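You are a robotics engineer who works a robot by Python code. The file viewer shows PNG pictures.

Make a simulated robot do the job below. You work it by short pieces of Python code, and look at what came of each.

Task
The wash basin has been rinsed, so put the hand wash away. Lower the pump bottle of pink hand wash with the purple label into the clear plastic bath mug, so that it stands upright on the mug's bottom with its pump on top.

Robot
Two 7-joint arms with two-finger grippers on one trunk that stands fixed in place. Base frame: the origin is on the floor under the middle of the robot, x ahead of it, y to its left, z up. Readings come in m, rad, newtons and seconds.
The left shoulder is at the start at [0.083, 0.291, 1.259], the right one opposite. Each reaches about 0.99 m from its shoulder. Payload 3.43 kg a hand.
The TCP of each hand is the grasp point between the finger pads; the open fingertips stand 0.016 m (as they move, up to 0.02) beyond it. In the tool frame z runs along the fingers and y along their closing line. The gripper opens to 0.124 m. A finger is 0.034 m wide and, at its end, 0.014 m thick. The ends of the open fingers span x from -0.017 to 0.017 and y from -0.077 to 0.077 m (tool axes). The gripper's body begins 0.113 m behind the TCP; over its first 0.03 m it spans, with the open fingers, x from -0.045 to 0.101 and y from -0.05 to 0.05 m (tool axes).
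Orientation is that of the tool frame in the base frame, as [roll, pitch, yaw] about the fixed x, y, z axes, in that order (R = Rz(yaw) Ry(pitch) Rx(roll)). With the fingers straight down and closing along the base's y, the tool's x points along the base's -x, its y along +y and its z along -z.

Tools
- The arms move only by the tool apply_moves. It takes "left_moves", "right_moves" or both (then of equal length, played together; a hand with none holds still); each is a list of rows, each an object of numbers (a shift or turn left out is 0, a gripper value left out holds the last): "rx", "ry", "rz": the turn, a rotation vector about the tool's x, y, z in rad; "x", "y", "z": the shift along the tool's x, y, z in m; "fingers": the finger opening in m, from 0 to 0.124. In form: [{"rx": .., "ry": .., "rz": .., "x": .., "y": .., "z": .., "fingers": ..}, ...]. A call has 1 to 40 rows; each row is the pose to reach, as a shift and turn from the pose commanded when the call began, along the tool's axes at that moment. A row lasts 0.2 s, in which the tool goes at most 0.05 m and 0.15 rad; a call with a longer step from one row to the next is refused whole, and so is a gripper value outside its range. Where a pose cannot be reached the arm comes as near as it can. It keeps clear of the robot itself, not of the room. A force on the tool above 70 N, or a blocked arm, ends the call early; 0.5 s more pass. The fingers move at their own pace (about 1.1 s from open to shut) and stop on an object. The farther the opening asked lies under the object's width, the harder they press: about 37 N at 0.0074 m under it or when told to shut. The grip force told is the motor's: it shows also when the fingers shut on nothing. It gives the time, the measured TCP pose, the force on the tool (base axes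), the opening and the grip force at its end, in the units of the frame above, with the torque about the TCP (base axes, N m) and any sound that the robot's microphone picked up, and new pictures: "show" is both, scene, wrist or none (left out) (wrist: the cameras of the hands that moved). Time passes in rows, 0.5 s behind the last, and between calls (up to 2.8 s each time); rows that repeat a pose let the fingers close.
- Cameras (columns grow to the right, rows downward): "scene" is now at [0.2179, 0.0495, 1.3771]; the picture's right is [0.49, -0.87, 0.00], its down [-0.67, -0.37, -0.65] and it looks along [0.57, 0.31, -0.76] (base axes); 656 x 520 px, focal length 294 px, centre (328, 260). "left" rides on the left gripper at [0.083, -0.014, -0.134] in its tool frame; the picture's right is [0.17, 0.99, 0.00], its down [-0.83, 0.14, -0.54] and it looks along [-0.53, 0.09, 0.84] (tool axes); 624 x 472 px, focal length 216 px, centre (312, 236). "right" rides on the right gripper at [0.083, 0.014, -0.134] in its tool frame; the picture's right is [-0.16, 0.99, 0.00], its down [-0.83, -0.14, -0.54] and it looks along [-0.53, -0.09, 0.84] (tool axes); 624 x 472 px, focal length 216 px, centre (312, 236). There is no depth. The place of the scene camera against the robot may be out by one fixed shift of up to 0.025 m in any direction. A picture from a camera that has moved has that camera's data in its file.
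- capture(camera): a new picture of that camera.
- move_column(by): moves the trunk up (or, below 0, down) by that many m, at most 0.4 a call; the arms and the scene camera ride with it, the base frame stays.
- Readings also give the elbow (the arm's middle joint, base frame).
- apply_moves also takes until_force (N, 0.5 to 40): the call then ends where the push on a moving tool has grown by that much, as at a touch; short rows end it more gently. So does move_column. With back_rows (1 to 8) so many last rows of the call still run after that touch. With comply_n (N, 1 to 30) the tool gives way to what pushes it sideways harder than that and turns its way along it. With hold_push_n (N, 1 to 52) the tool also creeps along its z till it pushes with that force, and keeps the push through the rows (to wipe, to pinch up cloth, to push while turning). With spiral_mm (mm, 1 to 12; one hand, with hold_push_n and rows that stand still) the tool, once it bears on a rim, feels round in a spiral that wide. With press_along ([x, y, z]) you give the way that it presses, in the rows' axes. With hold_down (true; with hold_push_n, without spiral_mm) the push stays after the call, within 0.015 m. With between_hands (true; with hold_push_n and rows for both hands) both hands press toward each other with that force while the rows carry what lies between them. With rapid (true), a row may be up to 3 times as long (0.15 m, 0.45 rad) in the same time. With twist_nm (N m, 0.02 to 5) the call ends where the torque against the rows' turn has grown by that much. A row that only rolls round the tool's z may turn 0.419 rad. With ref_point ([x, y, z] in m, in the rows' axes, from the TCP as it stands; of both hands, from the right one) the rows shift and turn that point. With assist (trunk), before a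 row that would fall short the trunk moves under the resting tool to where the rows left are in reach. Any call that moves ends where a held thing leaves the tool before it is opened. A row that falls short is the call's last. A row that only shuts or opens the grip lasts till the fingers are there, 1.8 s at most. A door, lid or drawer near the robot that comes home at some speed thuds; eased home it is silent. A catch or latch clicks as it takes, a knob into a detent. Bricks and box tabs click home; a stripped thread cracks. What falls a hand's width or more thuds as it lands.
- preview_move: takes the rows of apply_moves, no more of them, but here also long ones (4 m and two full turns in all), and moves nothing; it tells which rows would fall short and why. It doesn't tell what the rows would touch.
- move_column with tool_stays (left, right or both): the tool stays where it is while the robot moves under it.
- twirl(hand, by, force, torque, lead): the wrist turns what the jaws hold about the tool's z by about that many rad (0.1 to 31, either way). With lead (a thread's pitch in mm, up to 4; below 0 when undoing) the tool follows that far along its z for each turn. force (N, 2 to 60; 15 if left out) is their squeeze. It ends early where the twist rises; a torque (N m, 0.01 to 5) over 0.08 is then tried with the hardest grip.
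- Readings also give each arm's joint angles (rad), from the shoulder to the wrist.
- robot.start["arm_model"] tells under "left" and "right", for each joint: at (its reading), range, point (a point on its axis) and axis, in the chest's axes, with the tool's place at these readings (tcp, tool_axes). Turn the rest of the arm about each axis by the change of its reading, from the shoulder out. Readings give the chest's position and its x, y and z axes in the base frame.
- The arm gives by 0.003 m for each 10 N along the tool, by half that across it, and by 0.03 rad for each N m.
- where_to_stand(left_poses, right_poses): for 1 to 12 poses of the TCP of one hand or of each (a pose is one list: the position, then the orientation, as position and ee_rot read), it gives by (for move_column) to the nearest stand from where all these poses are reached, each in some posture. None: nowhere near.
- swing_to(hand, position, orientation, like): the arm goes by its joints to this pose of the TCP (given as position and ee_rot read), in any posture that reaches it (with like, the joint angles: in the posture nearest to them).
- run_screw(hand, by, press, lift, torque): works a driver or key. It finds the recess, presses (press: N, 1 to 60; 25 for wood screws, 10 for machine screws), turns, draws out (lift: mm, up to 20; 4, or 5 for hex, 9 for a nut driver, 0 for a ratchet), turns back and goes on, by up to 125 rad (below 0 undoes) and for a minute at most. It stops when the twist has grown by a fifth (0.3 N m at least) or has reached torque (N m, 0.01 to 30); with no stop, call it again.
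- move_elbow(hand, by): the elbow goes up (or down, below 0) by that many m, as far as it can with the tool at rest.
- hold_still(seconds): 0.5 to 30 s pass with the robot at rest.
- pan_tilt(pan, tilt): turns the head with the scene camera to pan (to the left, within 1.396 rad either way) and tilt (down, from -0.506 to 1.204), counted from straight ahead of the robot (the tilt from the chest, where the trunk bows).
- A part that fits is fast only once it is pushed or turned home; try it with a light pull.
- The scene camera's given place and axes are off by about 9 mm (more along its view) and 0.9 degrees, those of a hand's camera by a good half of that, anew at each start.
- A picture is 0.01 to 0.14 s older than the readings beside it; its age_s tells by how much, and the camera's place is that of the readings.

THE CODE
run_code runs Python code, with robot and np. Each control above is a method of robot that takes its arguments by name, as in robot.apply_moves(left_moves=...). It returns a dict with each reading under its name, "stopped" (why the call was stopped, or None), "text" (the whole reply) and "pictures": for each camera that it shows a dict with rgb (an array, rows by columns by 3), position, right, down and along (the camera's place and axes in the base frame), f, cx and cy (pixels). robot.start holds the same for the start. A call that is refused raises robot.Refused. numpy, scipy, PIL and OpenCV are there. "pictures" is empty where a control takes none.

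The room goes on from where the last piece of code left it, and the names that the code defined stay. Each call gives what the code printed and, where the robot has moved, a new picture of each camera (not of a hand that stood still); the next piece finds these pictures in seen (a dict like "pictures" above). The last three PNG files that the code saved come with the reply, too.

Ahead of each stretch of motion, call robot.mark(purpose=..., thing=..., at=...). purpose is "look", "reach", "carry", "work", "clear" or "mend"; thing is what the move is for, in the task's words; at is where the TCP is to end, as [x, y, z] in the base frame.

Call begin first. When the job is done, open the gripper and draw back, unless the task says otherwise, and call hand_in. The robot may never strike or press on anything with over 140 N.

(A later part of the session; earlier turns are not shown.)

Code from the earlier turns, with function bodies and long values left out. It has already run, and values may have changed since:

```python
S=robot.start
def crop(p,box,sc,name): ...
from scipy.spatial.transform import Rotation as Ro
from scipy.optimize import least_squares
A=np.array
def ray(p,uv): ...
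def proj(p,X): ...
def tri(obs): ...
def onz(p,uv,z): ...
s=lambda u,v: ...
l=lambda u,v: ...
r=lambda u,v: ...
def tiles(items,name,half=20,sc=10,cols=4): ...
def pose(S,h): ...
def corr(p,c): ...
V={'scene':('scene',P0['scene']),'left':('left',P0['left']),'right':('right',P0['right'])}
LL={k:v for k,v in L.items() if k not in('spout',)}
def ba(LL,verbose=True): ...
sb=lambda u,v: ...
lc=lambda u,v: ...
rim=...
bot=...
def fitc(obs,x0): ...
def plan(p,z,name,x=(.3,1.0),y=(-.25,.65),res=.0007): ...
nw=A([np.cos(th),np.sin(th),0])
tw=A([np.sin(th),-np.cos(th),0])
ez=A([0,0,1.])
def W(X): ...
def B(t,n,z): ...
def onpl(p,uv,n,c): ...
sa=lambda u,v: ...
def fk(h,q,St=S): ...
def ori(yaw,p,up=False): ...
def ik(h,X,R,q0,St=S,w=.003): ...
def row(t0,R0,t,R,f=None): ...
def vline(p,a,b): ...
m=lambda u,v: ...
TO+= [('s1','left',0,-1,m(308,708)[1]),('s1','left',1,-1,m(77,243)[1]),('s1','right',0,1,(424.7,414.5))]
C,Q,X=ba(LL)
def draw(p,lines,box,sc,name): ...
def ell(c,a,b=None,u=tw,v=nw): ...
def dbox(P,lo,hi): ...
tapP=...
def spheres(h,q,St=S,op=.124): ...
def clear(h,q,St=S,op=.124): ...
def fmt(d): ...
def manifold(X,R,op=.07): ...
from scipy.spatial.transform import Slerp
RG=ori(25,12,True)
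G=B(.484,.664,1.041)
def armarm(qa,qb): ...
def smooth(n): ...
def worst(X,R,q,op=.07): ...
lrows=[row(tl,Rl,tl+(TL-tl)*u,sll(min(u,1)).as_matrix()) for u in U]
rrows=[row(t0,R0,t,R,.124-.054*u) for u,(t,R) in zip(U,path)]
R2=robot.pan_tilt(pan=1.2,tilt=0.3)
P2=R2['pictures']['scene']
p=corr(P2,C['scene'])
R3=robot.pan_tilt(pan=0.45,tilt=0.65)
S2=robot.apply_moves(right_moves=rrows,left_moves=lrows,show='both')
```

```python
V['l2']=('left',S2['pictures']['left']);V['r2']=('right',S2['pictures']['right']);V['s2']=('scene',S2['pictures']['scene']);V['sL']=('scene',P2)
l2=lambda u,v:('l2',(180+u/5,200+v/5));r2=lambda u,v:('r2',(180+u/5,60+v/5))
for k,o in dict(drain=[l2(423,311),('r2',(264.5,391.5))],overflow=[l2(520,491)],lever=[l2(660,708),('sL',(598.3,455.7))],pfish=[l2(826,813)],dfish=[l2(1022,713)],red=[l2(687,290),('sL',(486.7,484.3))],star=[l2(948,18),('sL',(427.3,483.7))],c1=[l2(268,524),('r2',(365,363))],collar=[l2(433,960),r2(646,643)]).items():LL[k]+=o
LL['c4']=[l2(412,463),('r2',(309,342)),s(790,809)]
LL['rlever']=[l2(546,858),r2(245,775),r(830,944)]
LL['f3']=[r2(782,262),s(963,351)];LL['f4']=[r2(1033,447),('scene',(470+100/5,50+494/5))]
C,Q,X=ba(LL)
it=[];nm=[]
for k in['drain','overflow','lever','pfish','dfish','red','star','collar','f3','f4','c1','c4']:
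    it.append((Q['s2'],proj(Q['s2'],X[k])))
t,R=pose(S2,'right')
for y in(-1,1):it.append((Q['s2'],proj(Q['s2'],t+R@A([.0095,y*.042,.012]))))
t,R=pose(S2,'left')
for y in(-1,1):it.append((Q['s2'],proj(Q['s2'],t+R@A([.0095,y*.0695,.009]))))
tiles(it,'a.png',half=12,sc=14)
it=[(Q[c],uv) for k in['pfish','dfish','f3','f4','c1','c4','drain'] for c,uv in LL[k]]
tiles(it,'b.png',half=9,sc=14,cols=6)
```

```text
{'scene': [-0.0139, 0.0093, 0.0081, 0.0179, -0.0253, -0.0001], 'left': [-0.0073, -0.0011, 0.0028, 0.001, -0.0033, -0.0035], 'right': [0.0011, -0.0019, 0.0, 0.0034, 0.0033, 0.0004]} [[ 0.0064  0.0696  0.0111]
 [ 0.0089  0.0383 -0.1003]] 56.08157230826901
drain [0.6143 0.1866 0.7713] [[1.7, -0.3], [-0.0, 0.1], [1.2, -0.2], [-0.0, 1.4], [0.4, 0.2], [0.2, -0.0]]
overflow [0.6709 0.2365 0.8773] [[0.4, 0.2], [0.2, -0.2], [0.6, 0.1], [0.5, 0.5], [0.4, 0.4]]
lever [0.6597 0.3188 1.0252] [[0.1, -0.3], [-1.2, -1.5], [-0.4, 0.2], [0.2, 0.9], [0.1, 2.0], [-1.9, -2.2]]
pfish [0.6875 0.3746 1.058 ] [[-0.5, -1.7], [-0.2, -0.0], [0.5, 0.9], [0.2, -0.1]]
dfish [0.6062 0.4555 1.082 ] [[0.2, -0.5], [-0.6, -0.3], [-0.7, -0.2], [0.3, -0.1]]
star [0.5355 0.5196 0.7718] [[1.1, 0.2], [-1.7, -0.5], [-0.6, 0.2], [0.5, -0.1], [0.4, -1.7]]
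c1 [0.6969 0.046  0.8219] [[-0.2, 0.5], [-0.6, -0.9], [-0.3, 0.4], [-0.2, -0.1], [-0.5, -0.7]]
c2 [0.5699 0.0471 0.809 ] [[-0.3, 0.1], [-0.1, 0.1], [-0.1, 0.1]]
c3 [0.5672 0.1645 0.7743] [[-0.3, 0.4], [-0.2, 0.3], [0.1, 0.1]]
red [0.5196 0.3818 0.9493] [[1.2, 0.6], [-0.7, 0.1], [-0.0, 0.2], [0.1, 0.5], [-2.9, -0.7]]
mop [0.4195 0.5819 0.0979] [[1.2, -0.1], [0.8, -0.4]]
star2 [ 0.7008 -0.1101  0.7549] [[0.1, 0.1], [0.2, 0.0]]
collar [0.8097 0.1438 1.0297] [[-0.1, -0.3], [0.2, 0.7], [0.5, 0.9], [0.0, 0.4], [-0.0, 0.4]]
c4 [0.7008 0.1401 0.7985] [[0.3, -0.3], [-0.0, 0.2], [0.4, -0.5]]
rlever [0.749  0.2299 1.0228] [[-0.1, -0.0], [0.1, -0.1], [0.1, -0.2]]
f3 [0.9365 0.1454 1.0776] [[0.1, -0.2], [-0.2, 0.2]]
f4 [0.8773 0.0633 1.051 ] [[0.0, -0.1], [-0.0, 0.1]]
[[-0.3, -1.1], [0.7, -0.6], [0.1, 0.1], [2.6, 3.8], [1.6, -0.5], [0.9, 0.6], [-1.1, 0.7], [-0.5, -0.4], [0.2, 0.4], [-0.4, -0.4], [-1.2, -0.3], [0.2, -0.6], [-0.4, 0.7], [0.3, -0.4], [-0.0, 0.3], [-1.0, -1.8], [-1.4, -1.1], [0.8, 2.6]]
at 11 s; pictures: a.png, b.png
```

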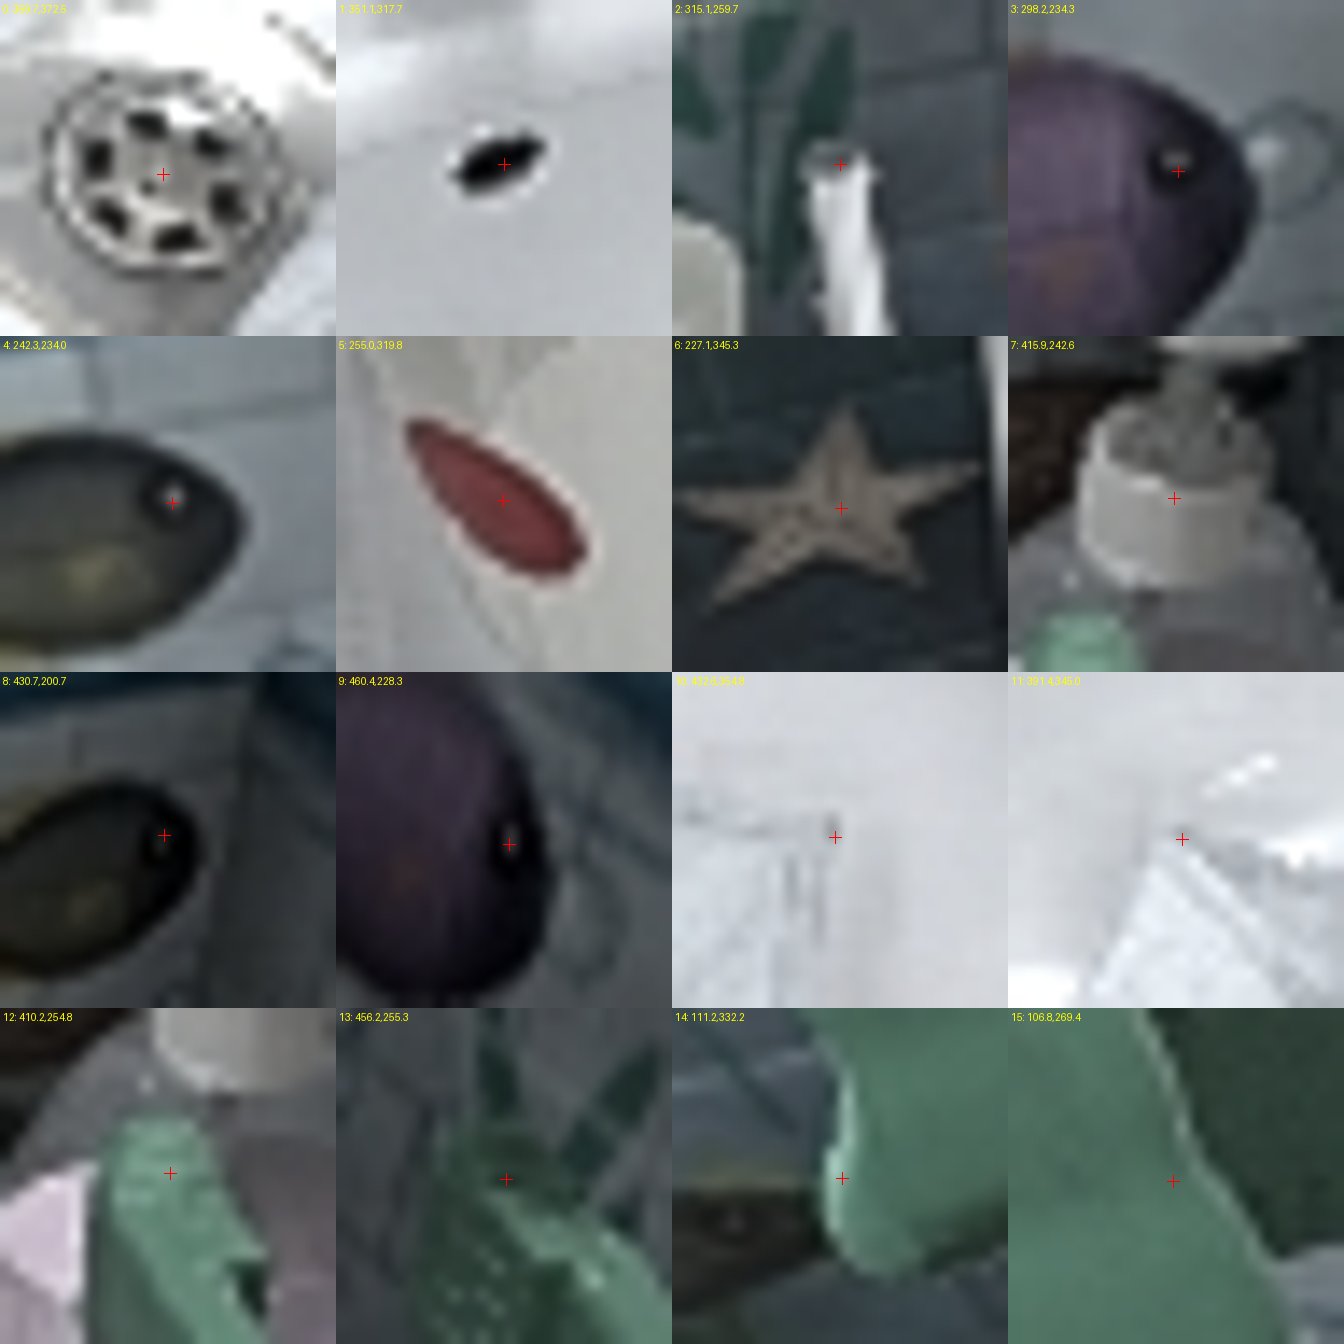

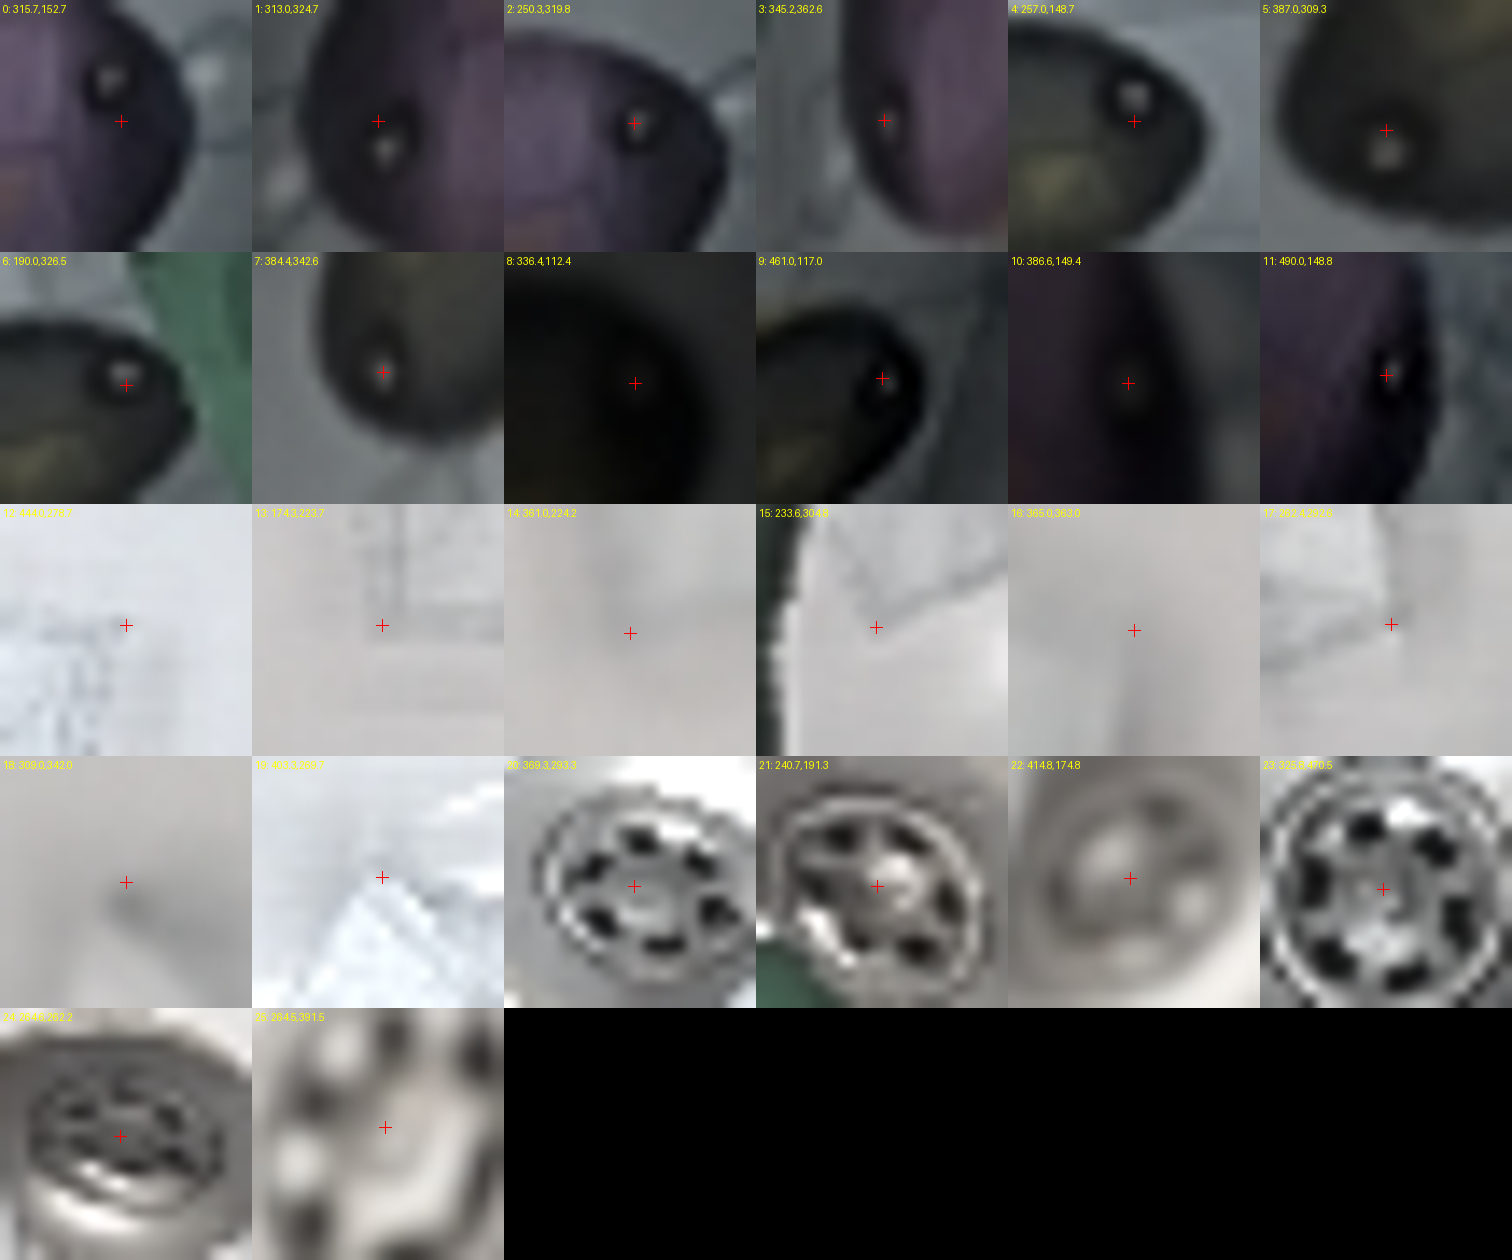

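```python
def nudge(k,c,du,dv):LL[k]=[(a,(uv[0]+du,uv[1]+dv)) if a==c else (a,uv) for a,uv in LL[k]]
for a in[('pfish','scene',-.8,-3),('pfish','left',.5,2),('pfish','s1',.3,0),('pfish','l2',.2,0),('dfish','scene',0,-1.8),('dfish','left',0,1.6),('dfish','s1',0,-.7),('drain','scene',1.2,.4),('drain','left',0,.3),('drain','s1',.3,1),('drain','l2',.4,.1),('f4','scene',.5,0),('c4','r2',-.7,1.3),('lever','l2',0,1.5),('lever','left',0,-.5)]:nudge(*a)
for k,d in dict(drain=(-.1,.5),overflow=(-.4,0),lever=(-.3,-.2),pfish=(-.2,-.8),dfish=(.1,-.7),red=(-.3,.1),star=(-.6,.5),collar=(0,-.3),f3=(0,0),f4=(0,0)).items():LL[k].append(('s2',tuple(proj(Q['s2'],X[k])+d)))
def ba(LL,verbose=True):
    ks=list(LL);X0=A([tri([(V[c][1],uv) for c,uv in LL[k]])[0] for k in ks]);vs=list(V);nv=len(vs)
    def un(x):
        C={'scene':x[:6],'left':x[6:12],'right':x[12:18],'shift':x[24:27]};Q={}
        for i,n in enumerate(vs):
            c,p=V[n];Q[n]=corr(p,C[c]+x[27+6*i:33+6*i])
            if c=='scene':Q[n]['position']=Q[n]['position']+C['shift']
        return C,Q,x[18:24].reshape(2,3),x[27+6*nv:].reshape(-1,3)
    def f(x):
        C,Q,T,X=un(x);e=[]
        for k,Xk in zip(ks,X):
            for c,uv in LL[k]: e+=list((proj(Q[c],Xk)-uv)/.5)
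        for c,h,i,sg,uv in TO:
            t,R=pose(S,h);e+=list((proj(Q[c],t+R@(T[i]*[1,sg,1]))-uv)/1.2)
        e+=list(C['scene']/[.005,.005,.008,.01,.01,.01])+list(C['shift']/.014)
        for h in('left','right'):e+=list(C[h]/[.003,.003,.005,.006,.006,.006])
        e+=list((T[0]-[.010,.0695,.009])/.001)+list((x[27:27+6*nv].reshape(-1,6)/[.0003,.0003,.0003,.001,.001,.001]).ravel())
        return A(e)
    x0=np.r_[np.zeros(18),.01,.069,.009,.012,.038,-.103,np.zeros(3+6*nv),X0.ravel()]
    o=least_squares(f,x0,loss='soft_l1',x_scale=.01,max_nfev=60);C,Q,T,X=un(o.x)
    if verbose:
        print({k:v.round(4).tolist() for k,v in C.items()},T.round(4),o.cost)
        for k,Xk in zip(ks,X):print(k,W(Xk),max(np.abs(proj(Q[c],Xk)-uv).max().round(1) for c,uv in LL[k]))
    return C,Q,dict(zip(ks,X))
C,Q,X=ba(LL)
def cal(c,p):
    q=corr(p,C[c])
    if c=='scene':q['position']=q['position']+C['shift']
    return q
def bottle(c,u=tw,v=nw,w=ez):
    return [ell(c+w*dz,a,b,u,v) for dz,a,b in[(-.009,.015,.015),(.009,.015,.015),(.035,.018,.018),(.043,.018,.018),(-.043,.04,.024),(-.128,.036,.021)]]
cc=X['collar'];print(cc)
draw(Q['r2'],bottle(cc),(270,130,370,280),8,'a.png');draw(Q['l2'],bottle(cc),(245,325,300,410),12,'b.png');draw(Q['scene'],bottle(cc),(400,130,480,225),10,'c.png')
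rim['l2']=[l2(*a)[1] for a in[(568,495),(620,410),(735,373),(850,408),(905,485),(850,575),(735,610),(620,580)]]
bot['l2']=[l2(*a)[1] for a in[(720,228),(650,252),(620,310),(650,365),(800,260),(820,310)]]
print(fitc(rim,[.55,.37,1.02,.06]));print(fitc(bot,[.55,.37,.9,.05]))
```

```text
{'scene': [-0.008, 0.0022, 0.0093, 0.0162, -0.0176, 0.0034], 'left': [-0.0062, -0.0016, -0.003, 0.0016, -0.0056, -0.0001], 'right': [0.0007, -0.0025, -0.0054, 0.0038, 0.002, 0.0002], 'shift': [-0.0132, 0.0061, 0.0008]} [[ 0.0095  0.0698  0.0084]
 [ 0.0127  0.0382 -0.1046]] 42.714019504146506
drain [0.3107 0.5583 0.7718] 0.6
overflow [0.3162 0.6331 0.8806] 0.5
lever [0.2507 0.6862 1.0286] 0.7
pfish [0.2329 0.7464 1.063 ] 0.6
dfish [0.1184 0.7484 1.0866] 0.5
star [0.0212 0.7447 0.7749] 1.2
c1 [0.4682 0.514  0.8248] 0.7
c2 [0.3746 0.426  0.8131] 0.4
c3 [0.2915 0.509  0.7782] 0.7
red [0.1051 0.6335 0.9542] 1.2
mop [-0.1029  0.7061  0.1047] 0.6
star2 [0.5793 0.4033 0.7579] 0.3
collar [0.4815 0.6627 1.0336] 1.2
c4 [0.4041 0.5835 0.8025] 0.4
rlever [0.3775 0.6837 1.0264] 0.2
f3 [0.5688 0.7468 1.0837] 0.2
f4 [0.5781 0.6422 1.061 ] 0.1
[0.80673816 0.14225667 1.03359141]
(array([0.56949774, 0.38122791, 1.0114151 , 0.06157739]), np.float64(0.0022878226183304373))
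(array([0.56931855, 0.38081303, 0.90625444, 0.04625184]), np.float64(0.00323993830627492))
at 11 s; pictures: a.png, b.png, c.png
```

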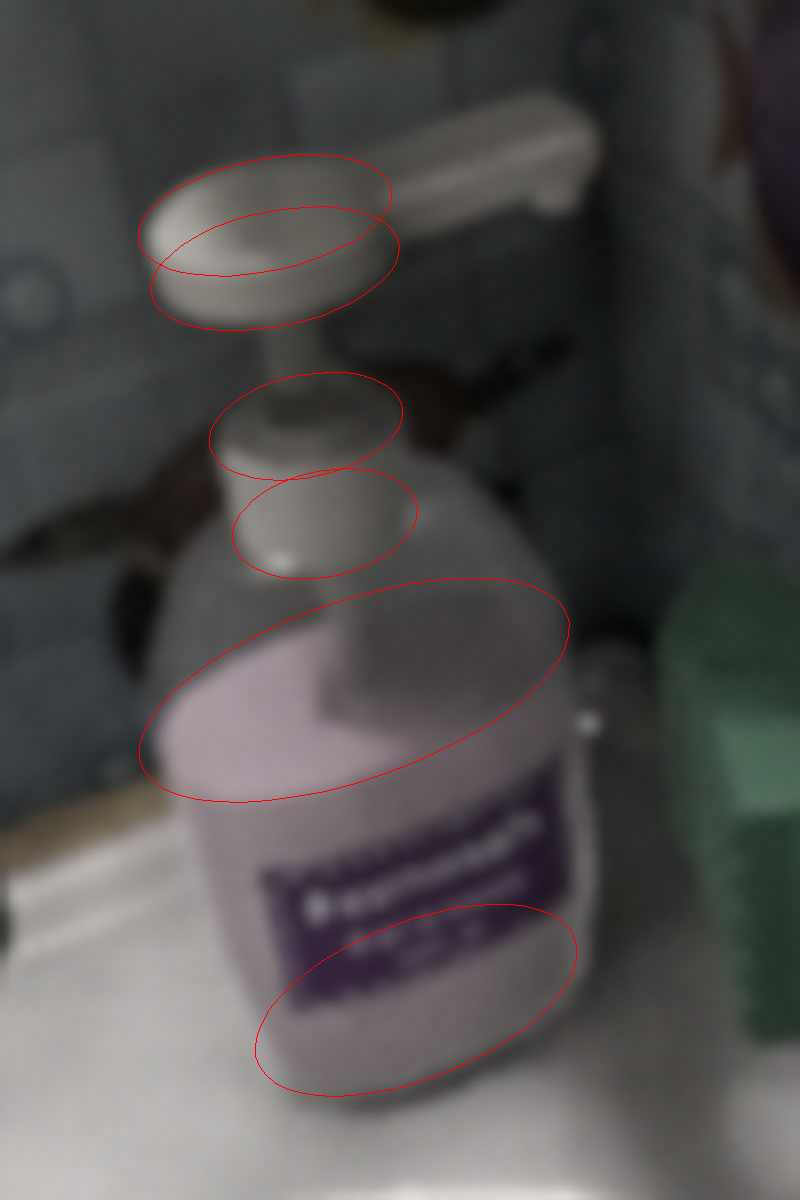

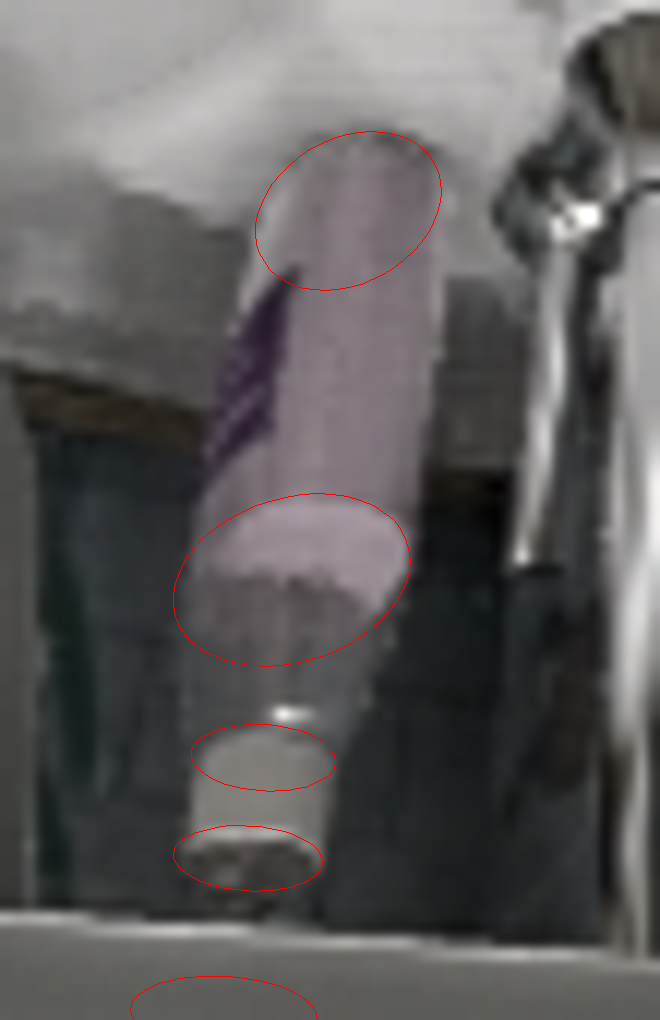

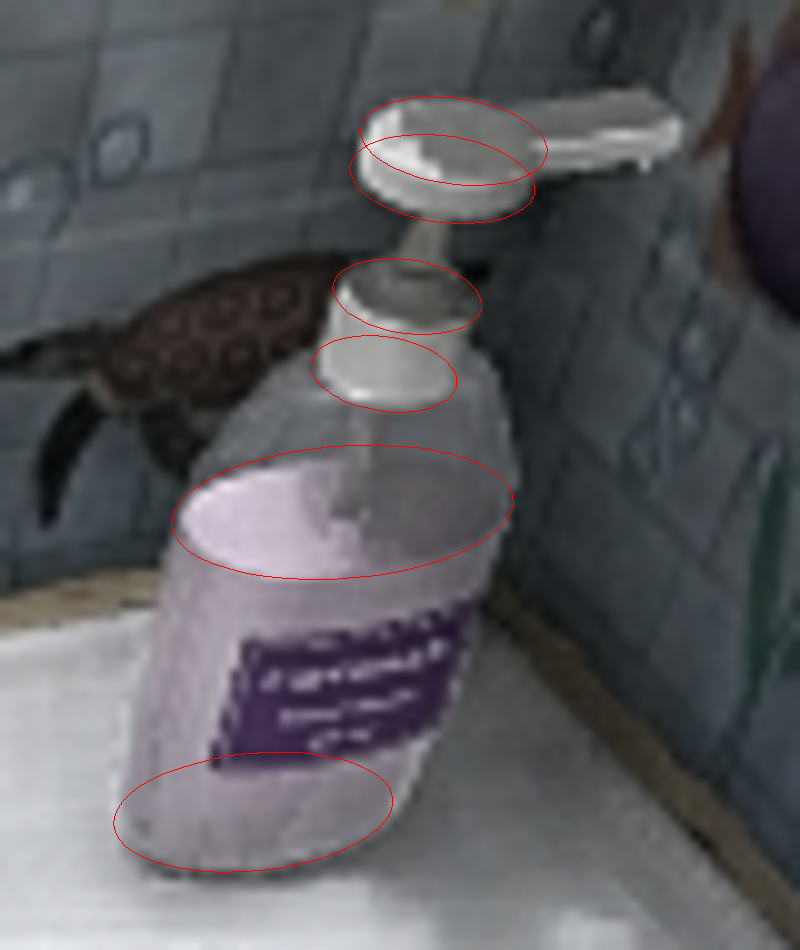

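```python
def line(St,t1,R1,n,f0=None,f1=None,h='right'):
    t,R=pose(St,h);sl=Slerp([0,1],Ro.from_matrix([R,R1]))
    return [row(t,R,t+(t1-t)*u,sl(min(u,1)).as_matrix(),None if f0 is None else f0+(f1-f0)*u) for u in smooth(n)]
G=A([cc[0],cc[1],1.0445])
rows=line(S2,G,RG,10,.07,.056)
q,_=ik('right',G,RG,A(S2['right_joint angles']),S2);print(q.round(2),fmt(clear('right',q,S2,.056)))
pv=robot.preview_move(right_moves=rows)['text'];print(pv)
if 'every row' in pv:
    robot.mark(purpose="reach",thing="pump bottle of pink hand wash",at=G.round(4).tolist())
    S3=robot.apply_moves(right_moves=rows,show='both');print(S3['text'])
    pr=cal('right',S3['pictures']['right']);ps=cal('scene',S3['pictures']['scene']);pl=cal('left',robot.capture(camera='left')['pictures']['left'])
    t,R=pose(S3,'right')
    pads=lambda t,R,op:[[t+R@A([x,y*op/2,z]) for x,z in[(.017,.018),(.017,-.018),(-.017,-.018),(-.017,.018),(.017,.018)]] for y in(-1,1)]
    draw(pr,bottle(cc)+pads(t,R,.056),(240,150,400,380),5,'a.png');draw(pl,bottle(cc)+pads(t,R,.056),(235,325,300,410),12,'b.png');draw(ps,bottle(cc)+pads(t,R,.056),(380,205,470,300),10,'c.png')
```

```text
[ 2.14 -0.04 -2.11  1.3  -0.03 -0.83 -1.03] frame0.015 rwall0.054 door0.101 back0.051 shelf0.049 tap0.039
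every row is in reach
time: 13.7
left_position: [0.3556, 0.4412, 1.1397]
left_ee_rot: [3.139, -0.003, 2.619]
left_force: [-1.0, 0.4, 0.0]
left_torque: [0.0, 0.04, -0.01]
left_grip_width: 0.1241
left_gripper_force: 0.1
left_joint angles: [0.548, 2.234, 0.284, 2.372, -1.229, 0.648, 2.054]
left_elbow: [0.1104, 0.5892, 1.5053]
right_position: [0.8054, 0.1436, 1.0464]
right_ee_rot: [3.141, -1.361, 0.439]
right_force: [-0.6, 0.0, 0.3]
right_torque: [0.02, -0.01, 0.01]
right_grip_width: 0.0548
right_gripper_force: 0.1
right_joint angles: [2.154, -0.042, -2.114, 1.307, -0.038, -0.827, -1.021]
right_elbow: [0.4661, -0.2481, 1.2668]
right joints allow a turn about the tool's z of: [3.84, -0.175]
trunk travel left (down, up): [-0.416, 0.175]
chest position: [0.0659, 0.0002, 1.2702]
chest axes: [[0.8667, 0.0, -0.4988], [0.0, 1.0, 0.0], [0.4988, 0.0, 0.8667]]
head pan, tilt: [0.449, 0.649]
at 14 s; pictures: scene, right, a.png, b.png, c.png
```

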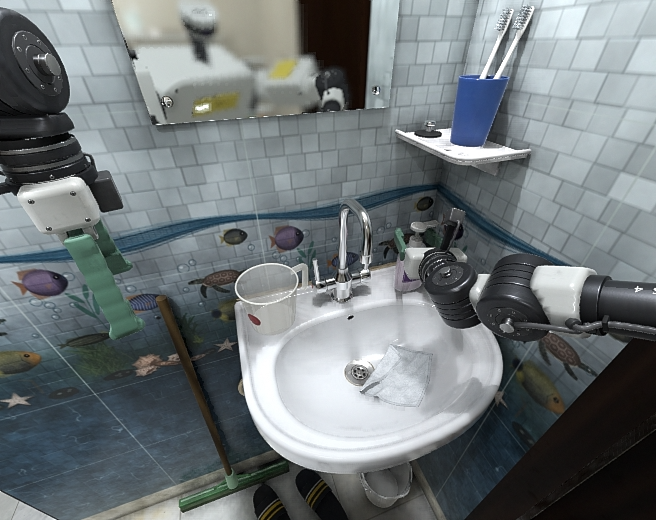

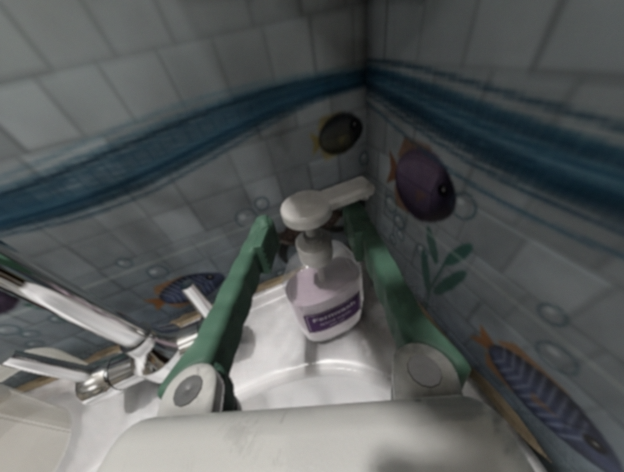

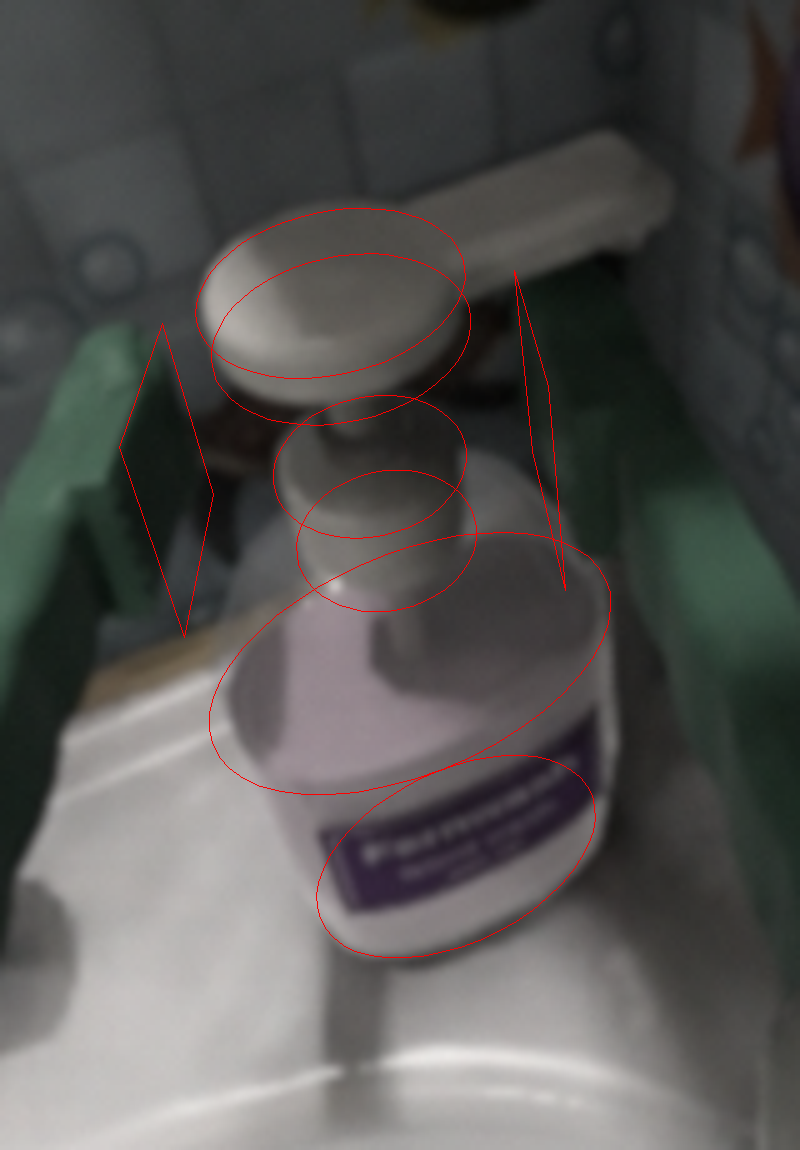

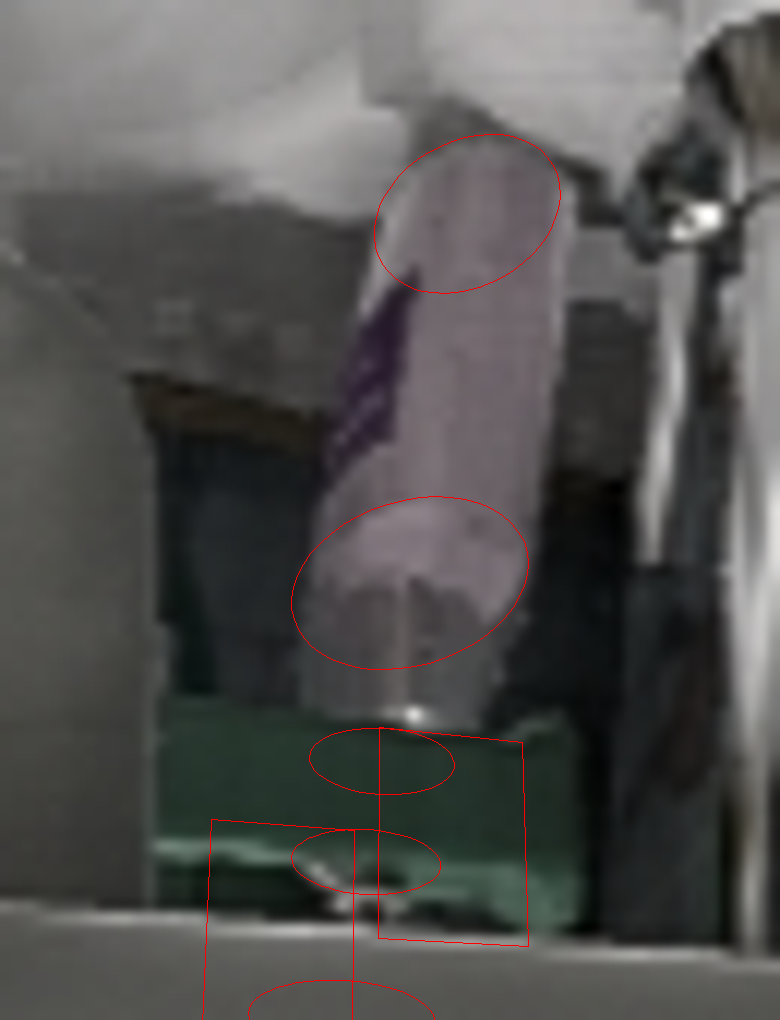

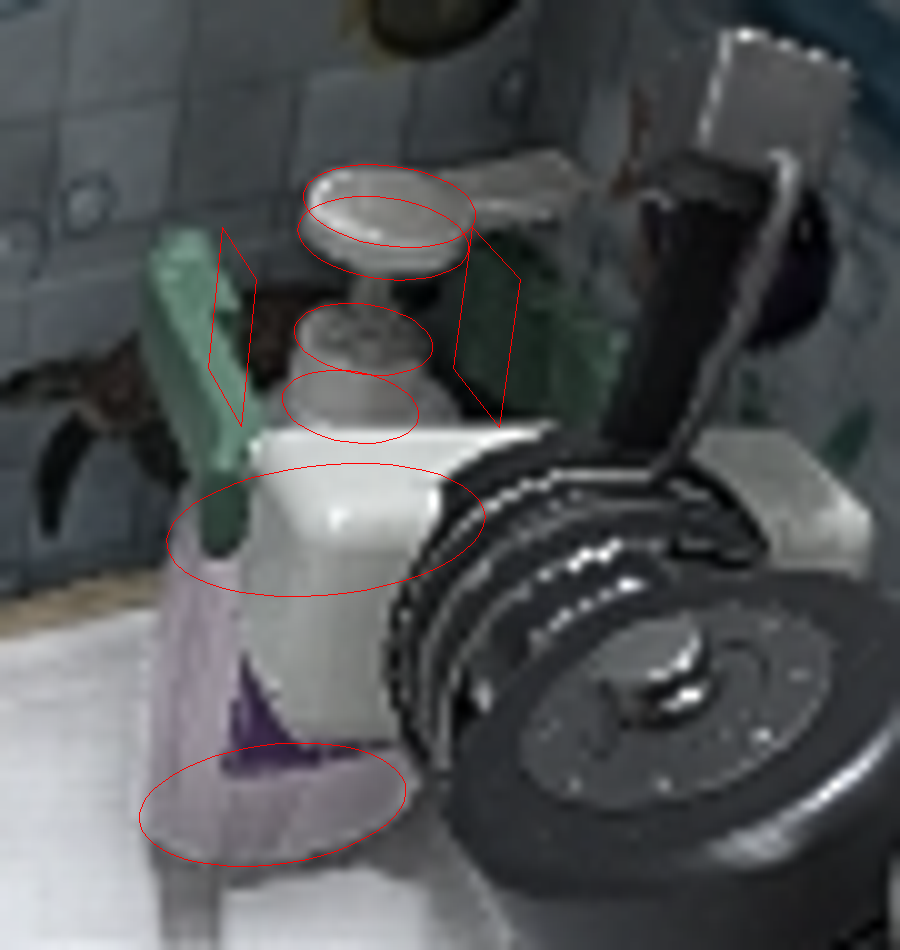

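```python
t,R=pose(S3,'right');fw=A([np.cos(.437),np.sin(.437),0]);lf=A([-fw[1],fw[0],0])
G2=t+.002*fw-.0005*lf-.003*ez
rows=[row(t,R,t+(G2-t)*u,R,f) for u,f in[(.6,.046),(1,.038),(1,.031),(1,.025),(1,.017),(1,.017)]]
robot.mark(purpose="reach",thing="pump bottle of pink hand wash",at=G2.round(4).tolist())
S4=robot.apply_moves(right_moves=rows,show='both')
def brief(St):print(St['stopped'],'\n'.join(x for x in St['text'].split('\n') if not x.startswith(('left','chest','head','trunk'))))
def views(St):return cal('right',St['pictures']['right']),cal('scene',St['pictures']['scene']),cal('left',robot.capture(camera='left')['pictures']['left'])
brief(S4);pr,ps,pl=views(S4)
draw(pr,bottle(cc),(240,150,400,380),5,'a.png');draw(pl,bottle(cc),(235,325,300,410),12,'b.png');draw(ps,bottle(cc),(380,205,470,300),10,'c.png')
```

```text
None time: 16.2
right_position: [0.8084, 0.1437, 1.0449]
right_ee_rot: [3.114, -1.363, 0.469]
right_force: [0.4, -0.1, 3.9]
right_mean force: [0.49, 0.06, 3.07]
right_torque: [-0.13, 0.01, 0.02]
right_grip_width: 0.0203
right_gripper_force: 11.0
right_joint angles: [2.15, -0.045, -2.119, 1.295, -0.033, -0.824, -1.026]
right_elbow: [0.4664, -0.2467, 1.2646]
right joints allow a turn about the tool's z of: [3.84, -0.175]
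at 16 s; pictures: scene, right, a.png, b.png, c.png
```

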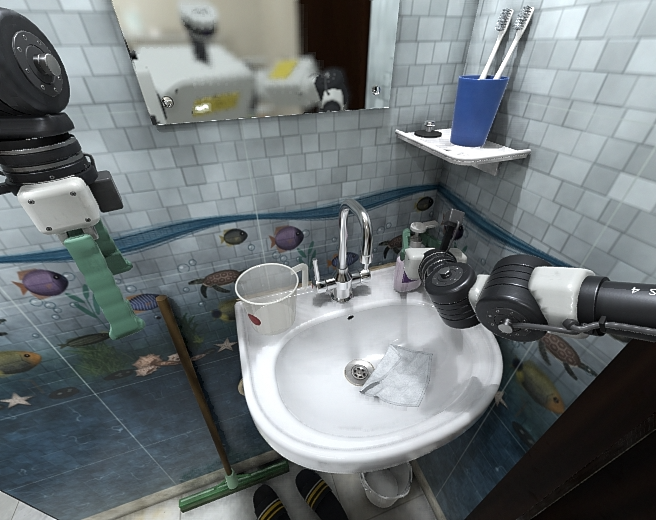

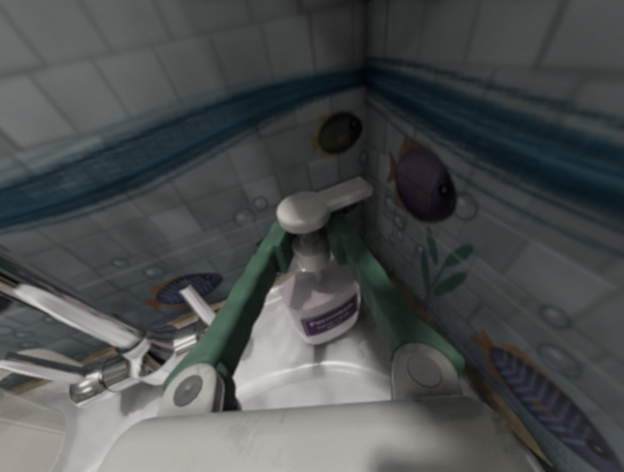

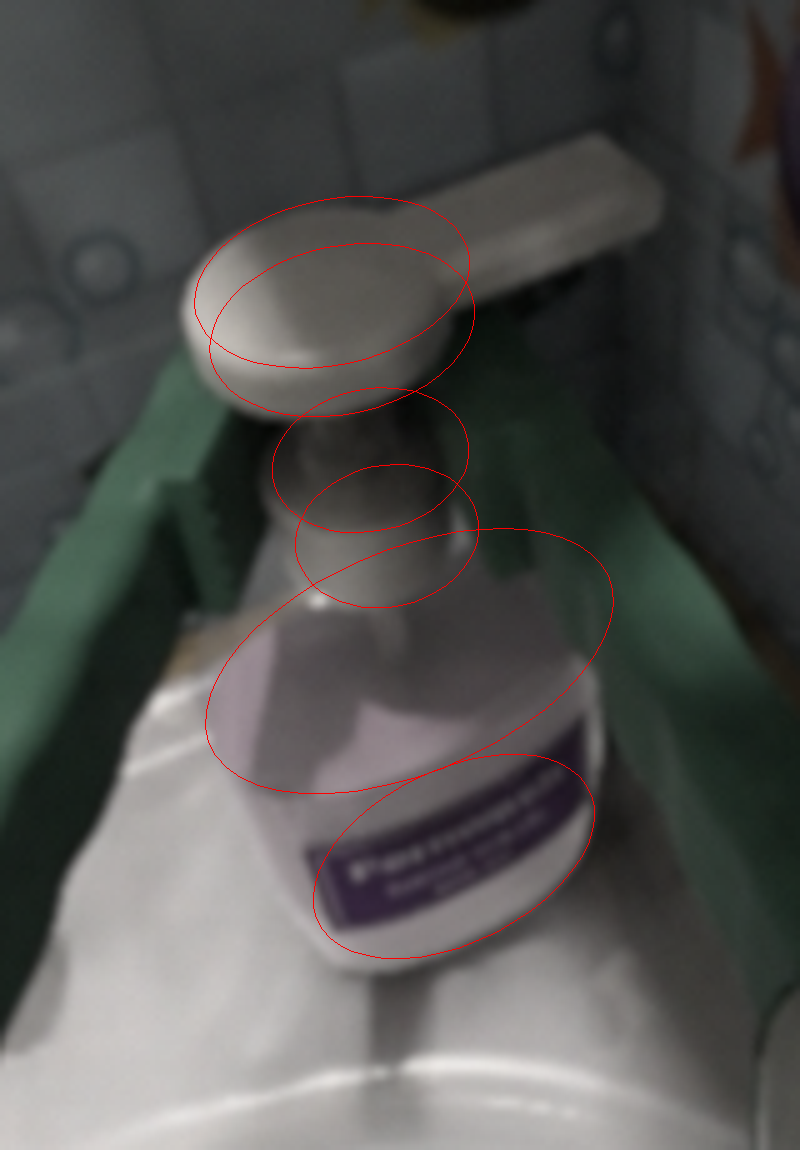

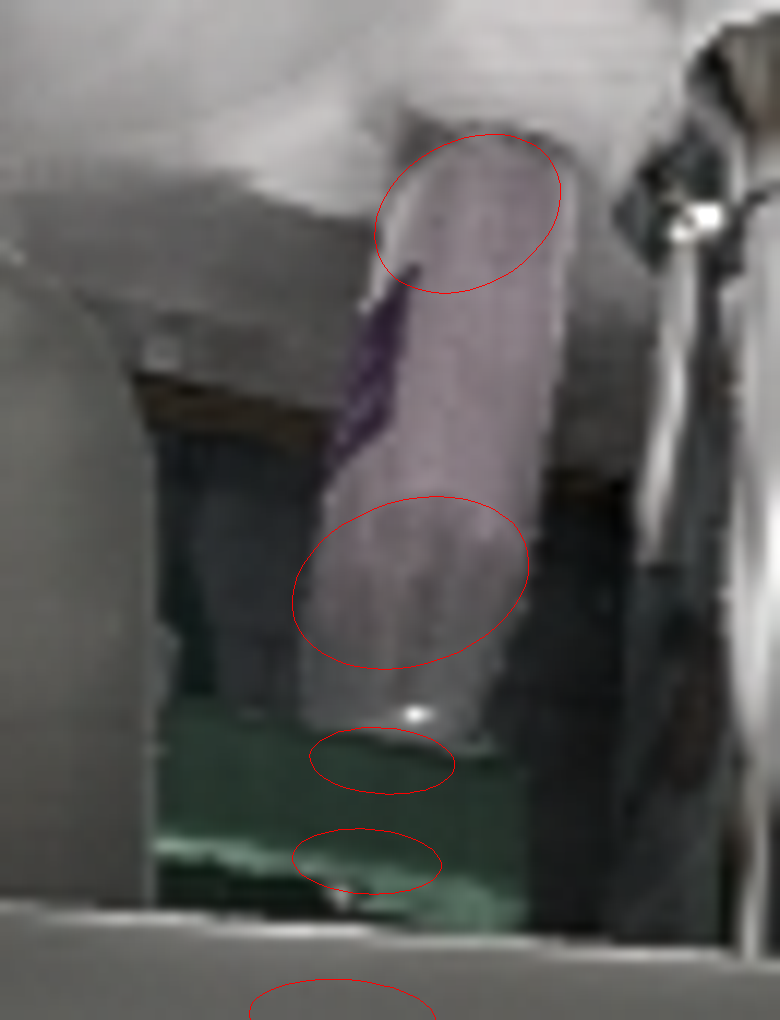

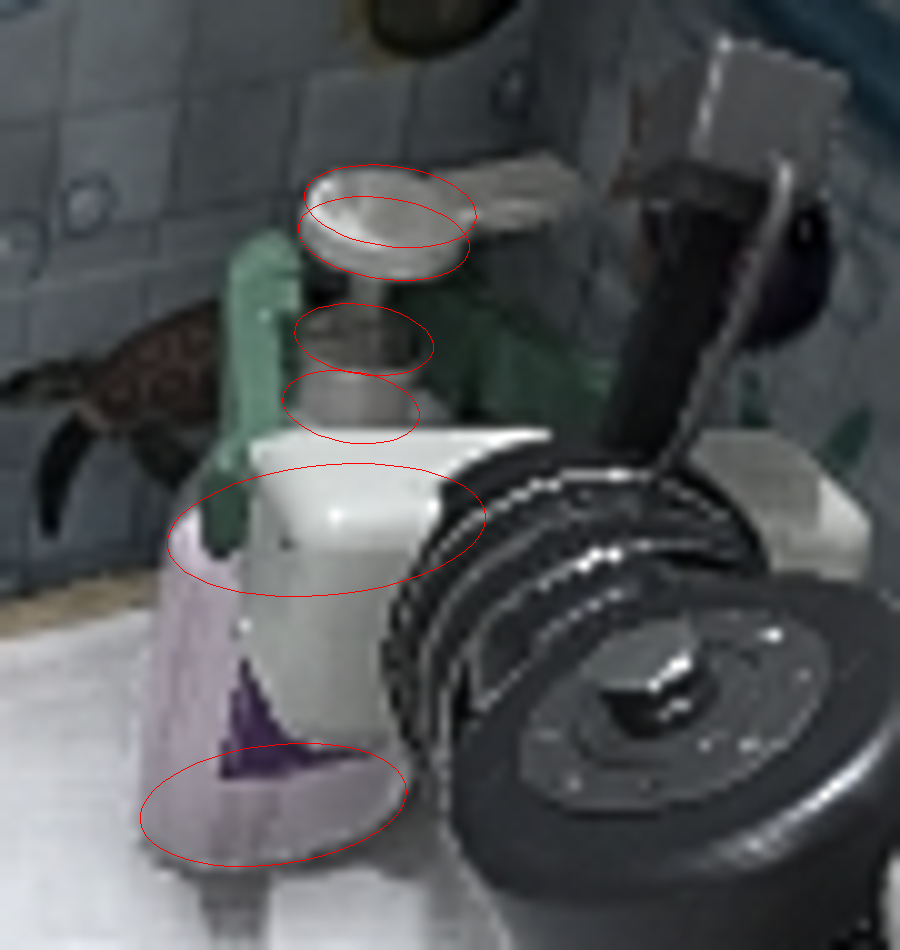

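```python
from scipy.interpolate import CubicSpline,PchipInterpolator
t,R=pose(S4,'right');w0=[t@tw,t@nw,t[2]]
MC=A([.5696,.3812,0]);print(W(MC))
WP=A([w0+[0],[w0[0]-.002,w0[1]-.008,1.061,0],[.455,.57,1.078,1],[.40,.50,1.11,7],[.31,.48,1.145,16],[.215,.51,1.174,24],[.16,.59,1.184,28],[.145,.670,1.18,29]])
d=np.r_[0,np.cumsum(np.linalg.norm(np.diff(WP[:,:3],axis=0),axis=1))];sp=PchipInterpolator(d/d[-1],WP);print(d[-1])
path=[(B(*sp(u)[:3]),Ro.from_euler('z',sp(u)[3],degrees=True).as_matrix()@R) for u in smooth(30)]
q=A(S4['right_joint angles']);bp=(np.vstack(bottle(cc)+[[cc+.053*tw+.04*ez]])-t)@R
for i,(a,b) in enumerate(path):
    q,e=ik('right',a,b,q,S4);P=a+bp@b.T
    if i%2==1:print(W(a),q.round(2),round(e,3),fmt(clear('right',q,S4,.03)),'arm',round(armarm(A(S4['left_joint angles']),q),3),'bot-tap',round(np.linalg.norm(P[:,None]-tapP,axis=2).min()-.012,3))
crows=[row(t,R,t,R,.008),row(t,R,t+.001*ez,R,.008)]+[row(t,R,a,b) for a,b in path]
print(robot.preview_move(right_moves=crows)['text'])
```

```text
[0.1449 0.6699 0.    ]
0.5861060637456512
[0.4796 0.6567 1.0612] [ 2.18 -0.02 -2.1   1.35 -0.06 -0.84 -1.02] 0.0 frame0.014 rwall0.068 door0.096 back0.062 shelf0.033 tap0.041 arm 0.356 bot-tap 0.051
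[0.4745 0.6353 1.0682] [ 2.2   0.03 -2.09  1.46 -0.07 -0.9  -1.02] 0.0 frame0.011 rwall0.069 door0.083 back0.083 shelf0.033 tap0.047 arm 0.355 bot-tap 0.059
[0.465  0.5987 1.0729] [ 2.24  0.09 -2.1   1.62 -0.06 -0.98 -1.02] 0.0 frame0.014 rwall0.076 door0.067 back0.120 shelf0.055 tap0.063 arm 0.356 bot-tap 0.081
[0.4504 0.5602 1.081 ] [ 2.28  0.15 -2.11  1.79 -0.05 -1.06 -1.02] 0.0 frame0.022 rwall0.090 door0.053 back0.159 shelf0.088 tap0.072 arm 0.358 bot-tap 0.096
[0.4255 0.5212 1.0963] [ 2.33  0.2  -2.13  1.96 -0.02 -1.12 -1.03] 0.0 frame0.039 rwall0.111 door0.043 back0.198 shelf0.115 tap0.071 arm 0.346 bot-tap 0.083
[0.3913 0.4964 1.1141] [ 2.37  0.22 -2.11  2.08 -0.03 -1.14 -1.04] 0.0 frame0.055 rwall0.130 door0.041 back0.224 shelf0.113 tap0.063 arm 0.329 bot-tap 0.073
[0.3446 0.4834 1.1327] [ 2.39  0.21 -2.04  2.15 -0.11 -1.15 -1.01] 0.0 frame0.066 rwall0.144 door0.045 back0.239 shelf0.122 tap0.061 arm 0.301 bot-tap 0.065
[0.2952 0.481  1.15  ] [ 2.38  0.17 -1.93  2.18 -0.26 -1.14 -0.93] 0.0 frame0.069 rwall0.148 door0.056 back0.243 shelf0.145 tap0.069 arm 0.257 bot-tap 0.062
[0.2456 0.4947 1.1659] [ 2.38  0.09 -1.84  2.15 -0.39 -1.1  -0.85] 0.0 frame0.053 rwall0.132 door0.078 back0.230 shelf0.175 tap0.072 arm 0.208 bot-tap 0.063
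[0.2067 0.5161 1.1758] [ 2.38  0.01 -1.79  2.07 -0.41 -1.05 -0.84] 0.0 frame0.039 rwall0.120 door0.101 back0.208 shelf0.201 tap0.085 arm 0.17 bot-tap 0.076
[0.1772 0.5523 1.1818] [ 2.38 -0.08 -1.79  1.94 -0.37 -0.96 -0.89] 0.0 frame0.036 rwall0.113 door0.126 back0.171 shelf0.213 tap0.097 arm 0.143 bot-tap 0.092
[0.1598 0.5908 1.184 ] [ 2.38 -0.15 -1.8   1.8  -0.31 -0.88 -0.93] 0.0 frame0.042 rwall0.114 door0.149 back0.132 shelf0.210 tap0.103 arm 0.129 bot-tap 0.093
[0.1509 0.6234 1.1834] [ 2.37 -0.21 -1.81  1.67 -0.27 -0.8  -0.97] 0.0 frame0.053 rwall0.119 door0.168 back0.099 shelf0.208 tap0.102 arm 0.119 bot-tap 0.077
[0.1462 0.6507 1.1818] [ 2.36 -0.26 -1.83  1.56 -0.24 -0.74 -0.99] 0.0 frame0.064 rwall0.125 door0.183 back0.072 shelf0.207 tap0.097 arm 0.111 bot-tap 0.068
[0.145 0.67  1.18 ] [ 2.35 -0.29 -1.84  1.47 -0.22 -0.69 -1.01] 0.0 frame0.073 rwall0.131 door0.195 back0.052 shelf0.205 tap0.090 arm 0.11 bot-tap 0.064
every row is in reach
at 16 s; pictures: scene
```

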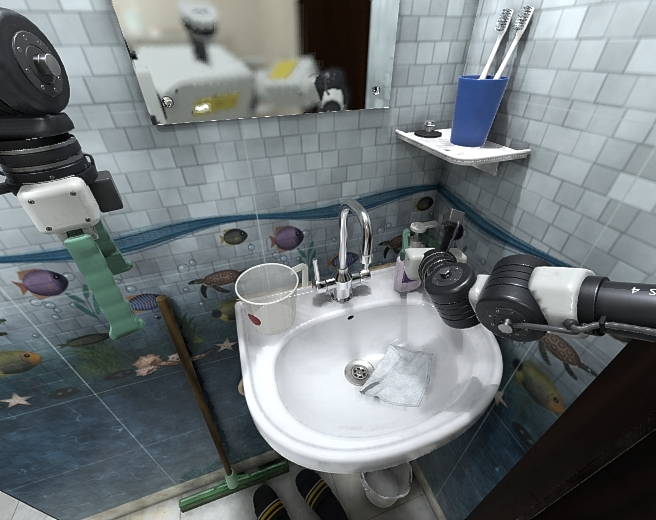

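```python
robot.mark(purpose="carry",thing="pump bottle of pink hand wash",at=[.5696,.3812,1.047])
S5=robot.apply_moves(right_moves=crows,show='both')
brief(S5);pr,ps,pl=views(S5)
t4,R4=pose(S4,'right');cg=cc+.001*lf-.001*fw
def held(St):
    t,R=pose(St,'right');D=R@R4.T;return bottle(t+D@(cg-t4),D@tw,D@nw,D@ez)
mug=[ell(MC+1.0114*ez,.0616),ell(MC+.906*ez,.0462)]
draw(pr,held(S5)+mug,(220,150,420,410),5,'a.png');draw(pl,held(S5)+mug,(260,230,390,420),6,'b.png');draw(ps,held(S5)+mug,(190,130,350,350),5,'c.png')
```

```text
None time: 24.3
right_position: [0.5697, 0.381, 1.18]
right_ee_rot: [-3.134, -1.365, 0.943]
right_force: [0.3, -0.5, -2.1]
right_torque: [0.01, 0.0, 0.02]
right_grip_width: 0.0192
right_gripper_force: 33.4
right_joint angles: [1.916, -0.243, -1.428, 1.475, -0.274, -0.787, -1.628]
right_elbow: [0.4464, -0.1674, 1.2013]
right joints allow a turn about the tool's z of: [1.047, -0.175]
at 24 s; pictures: scene, right, a.png, b.png, c.png
```

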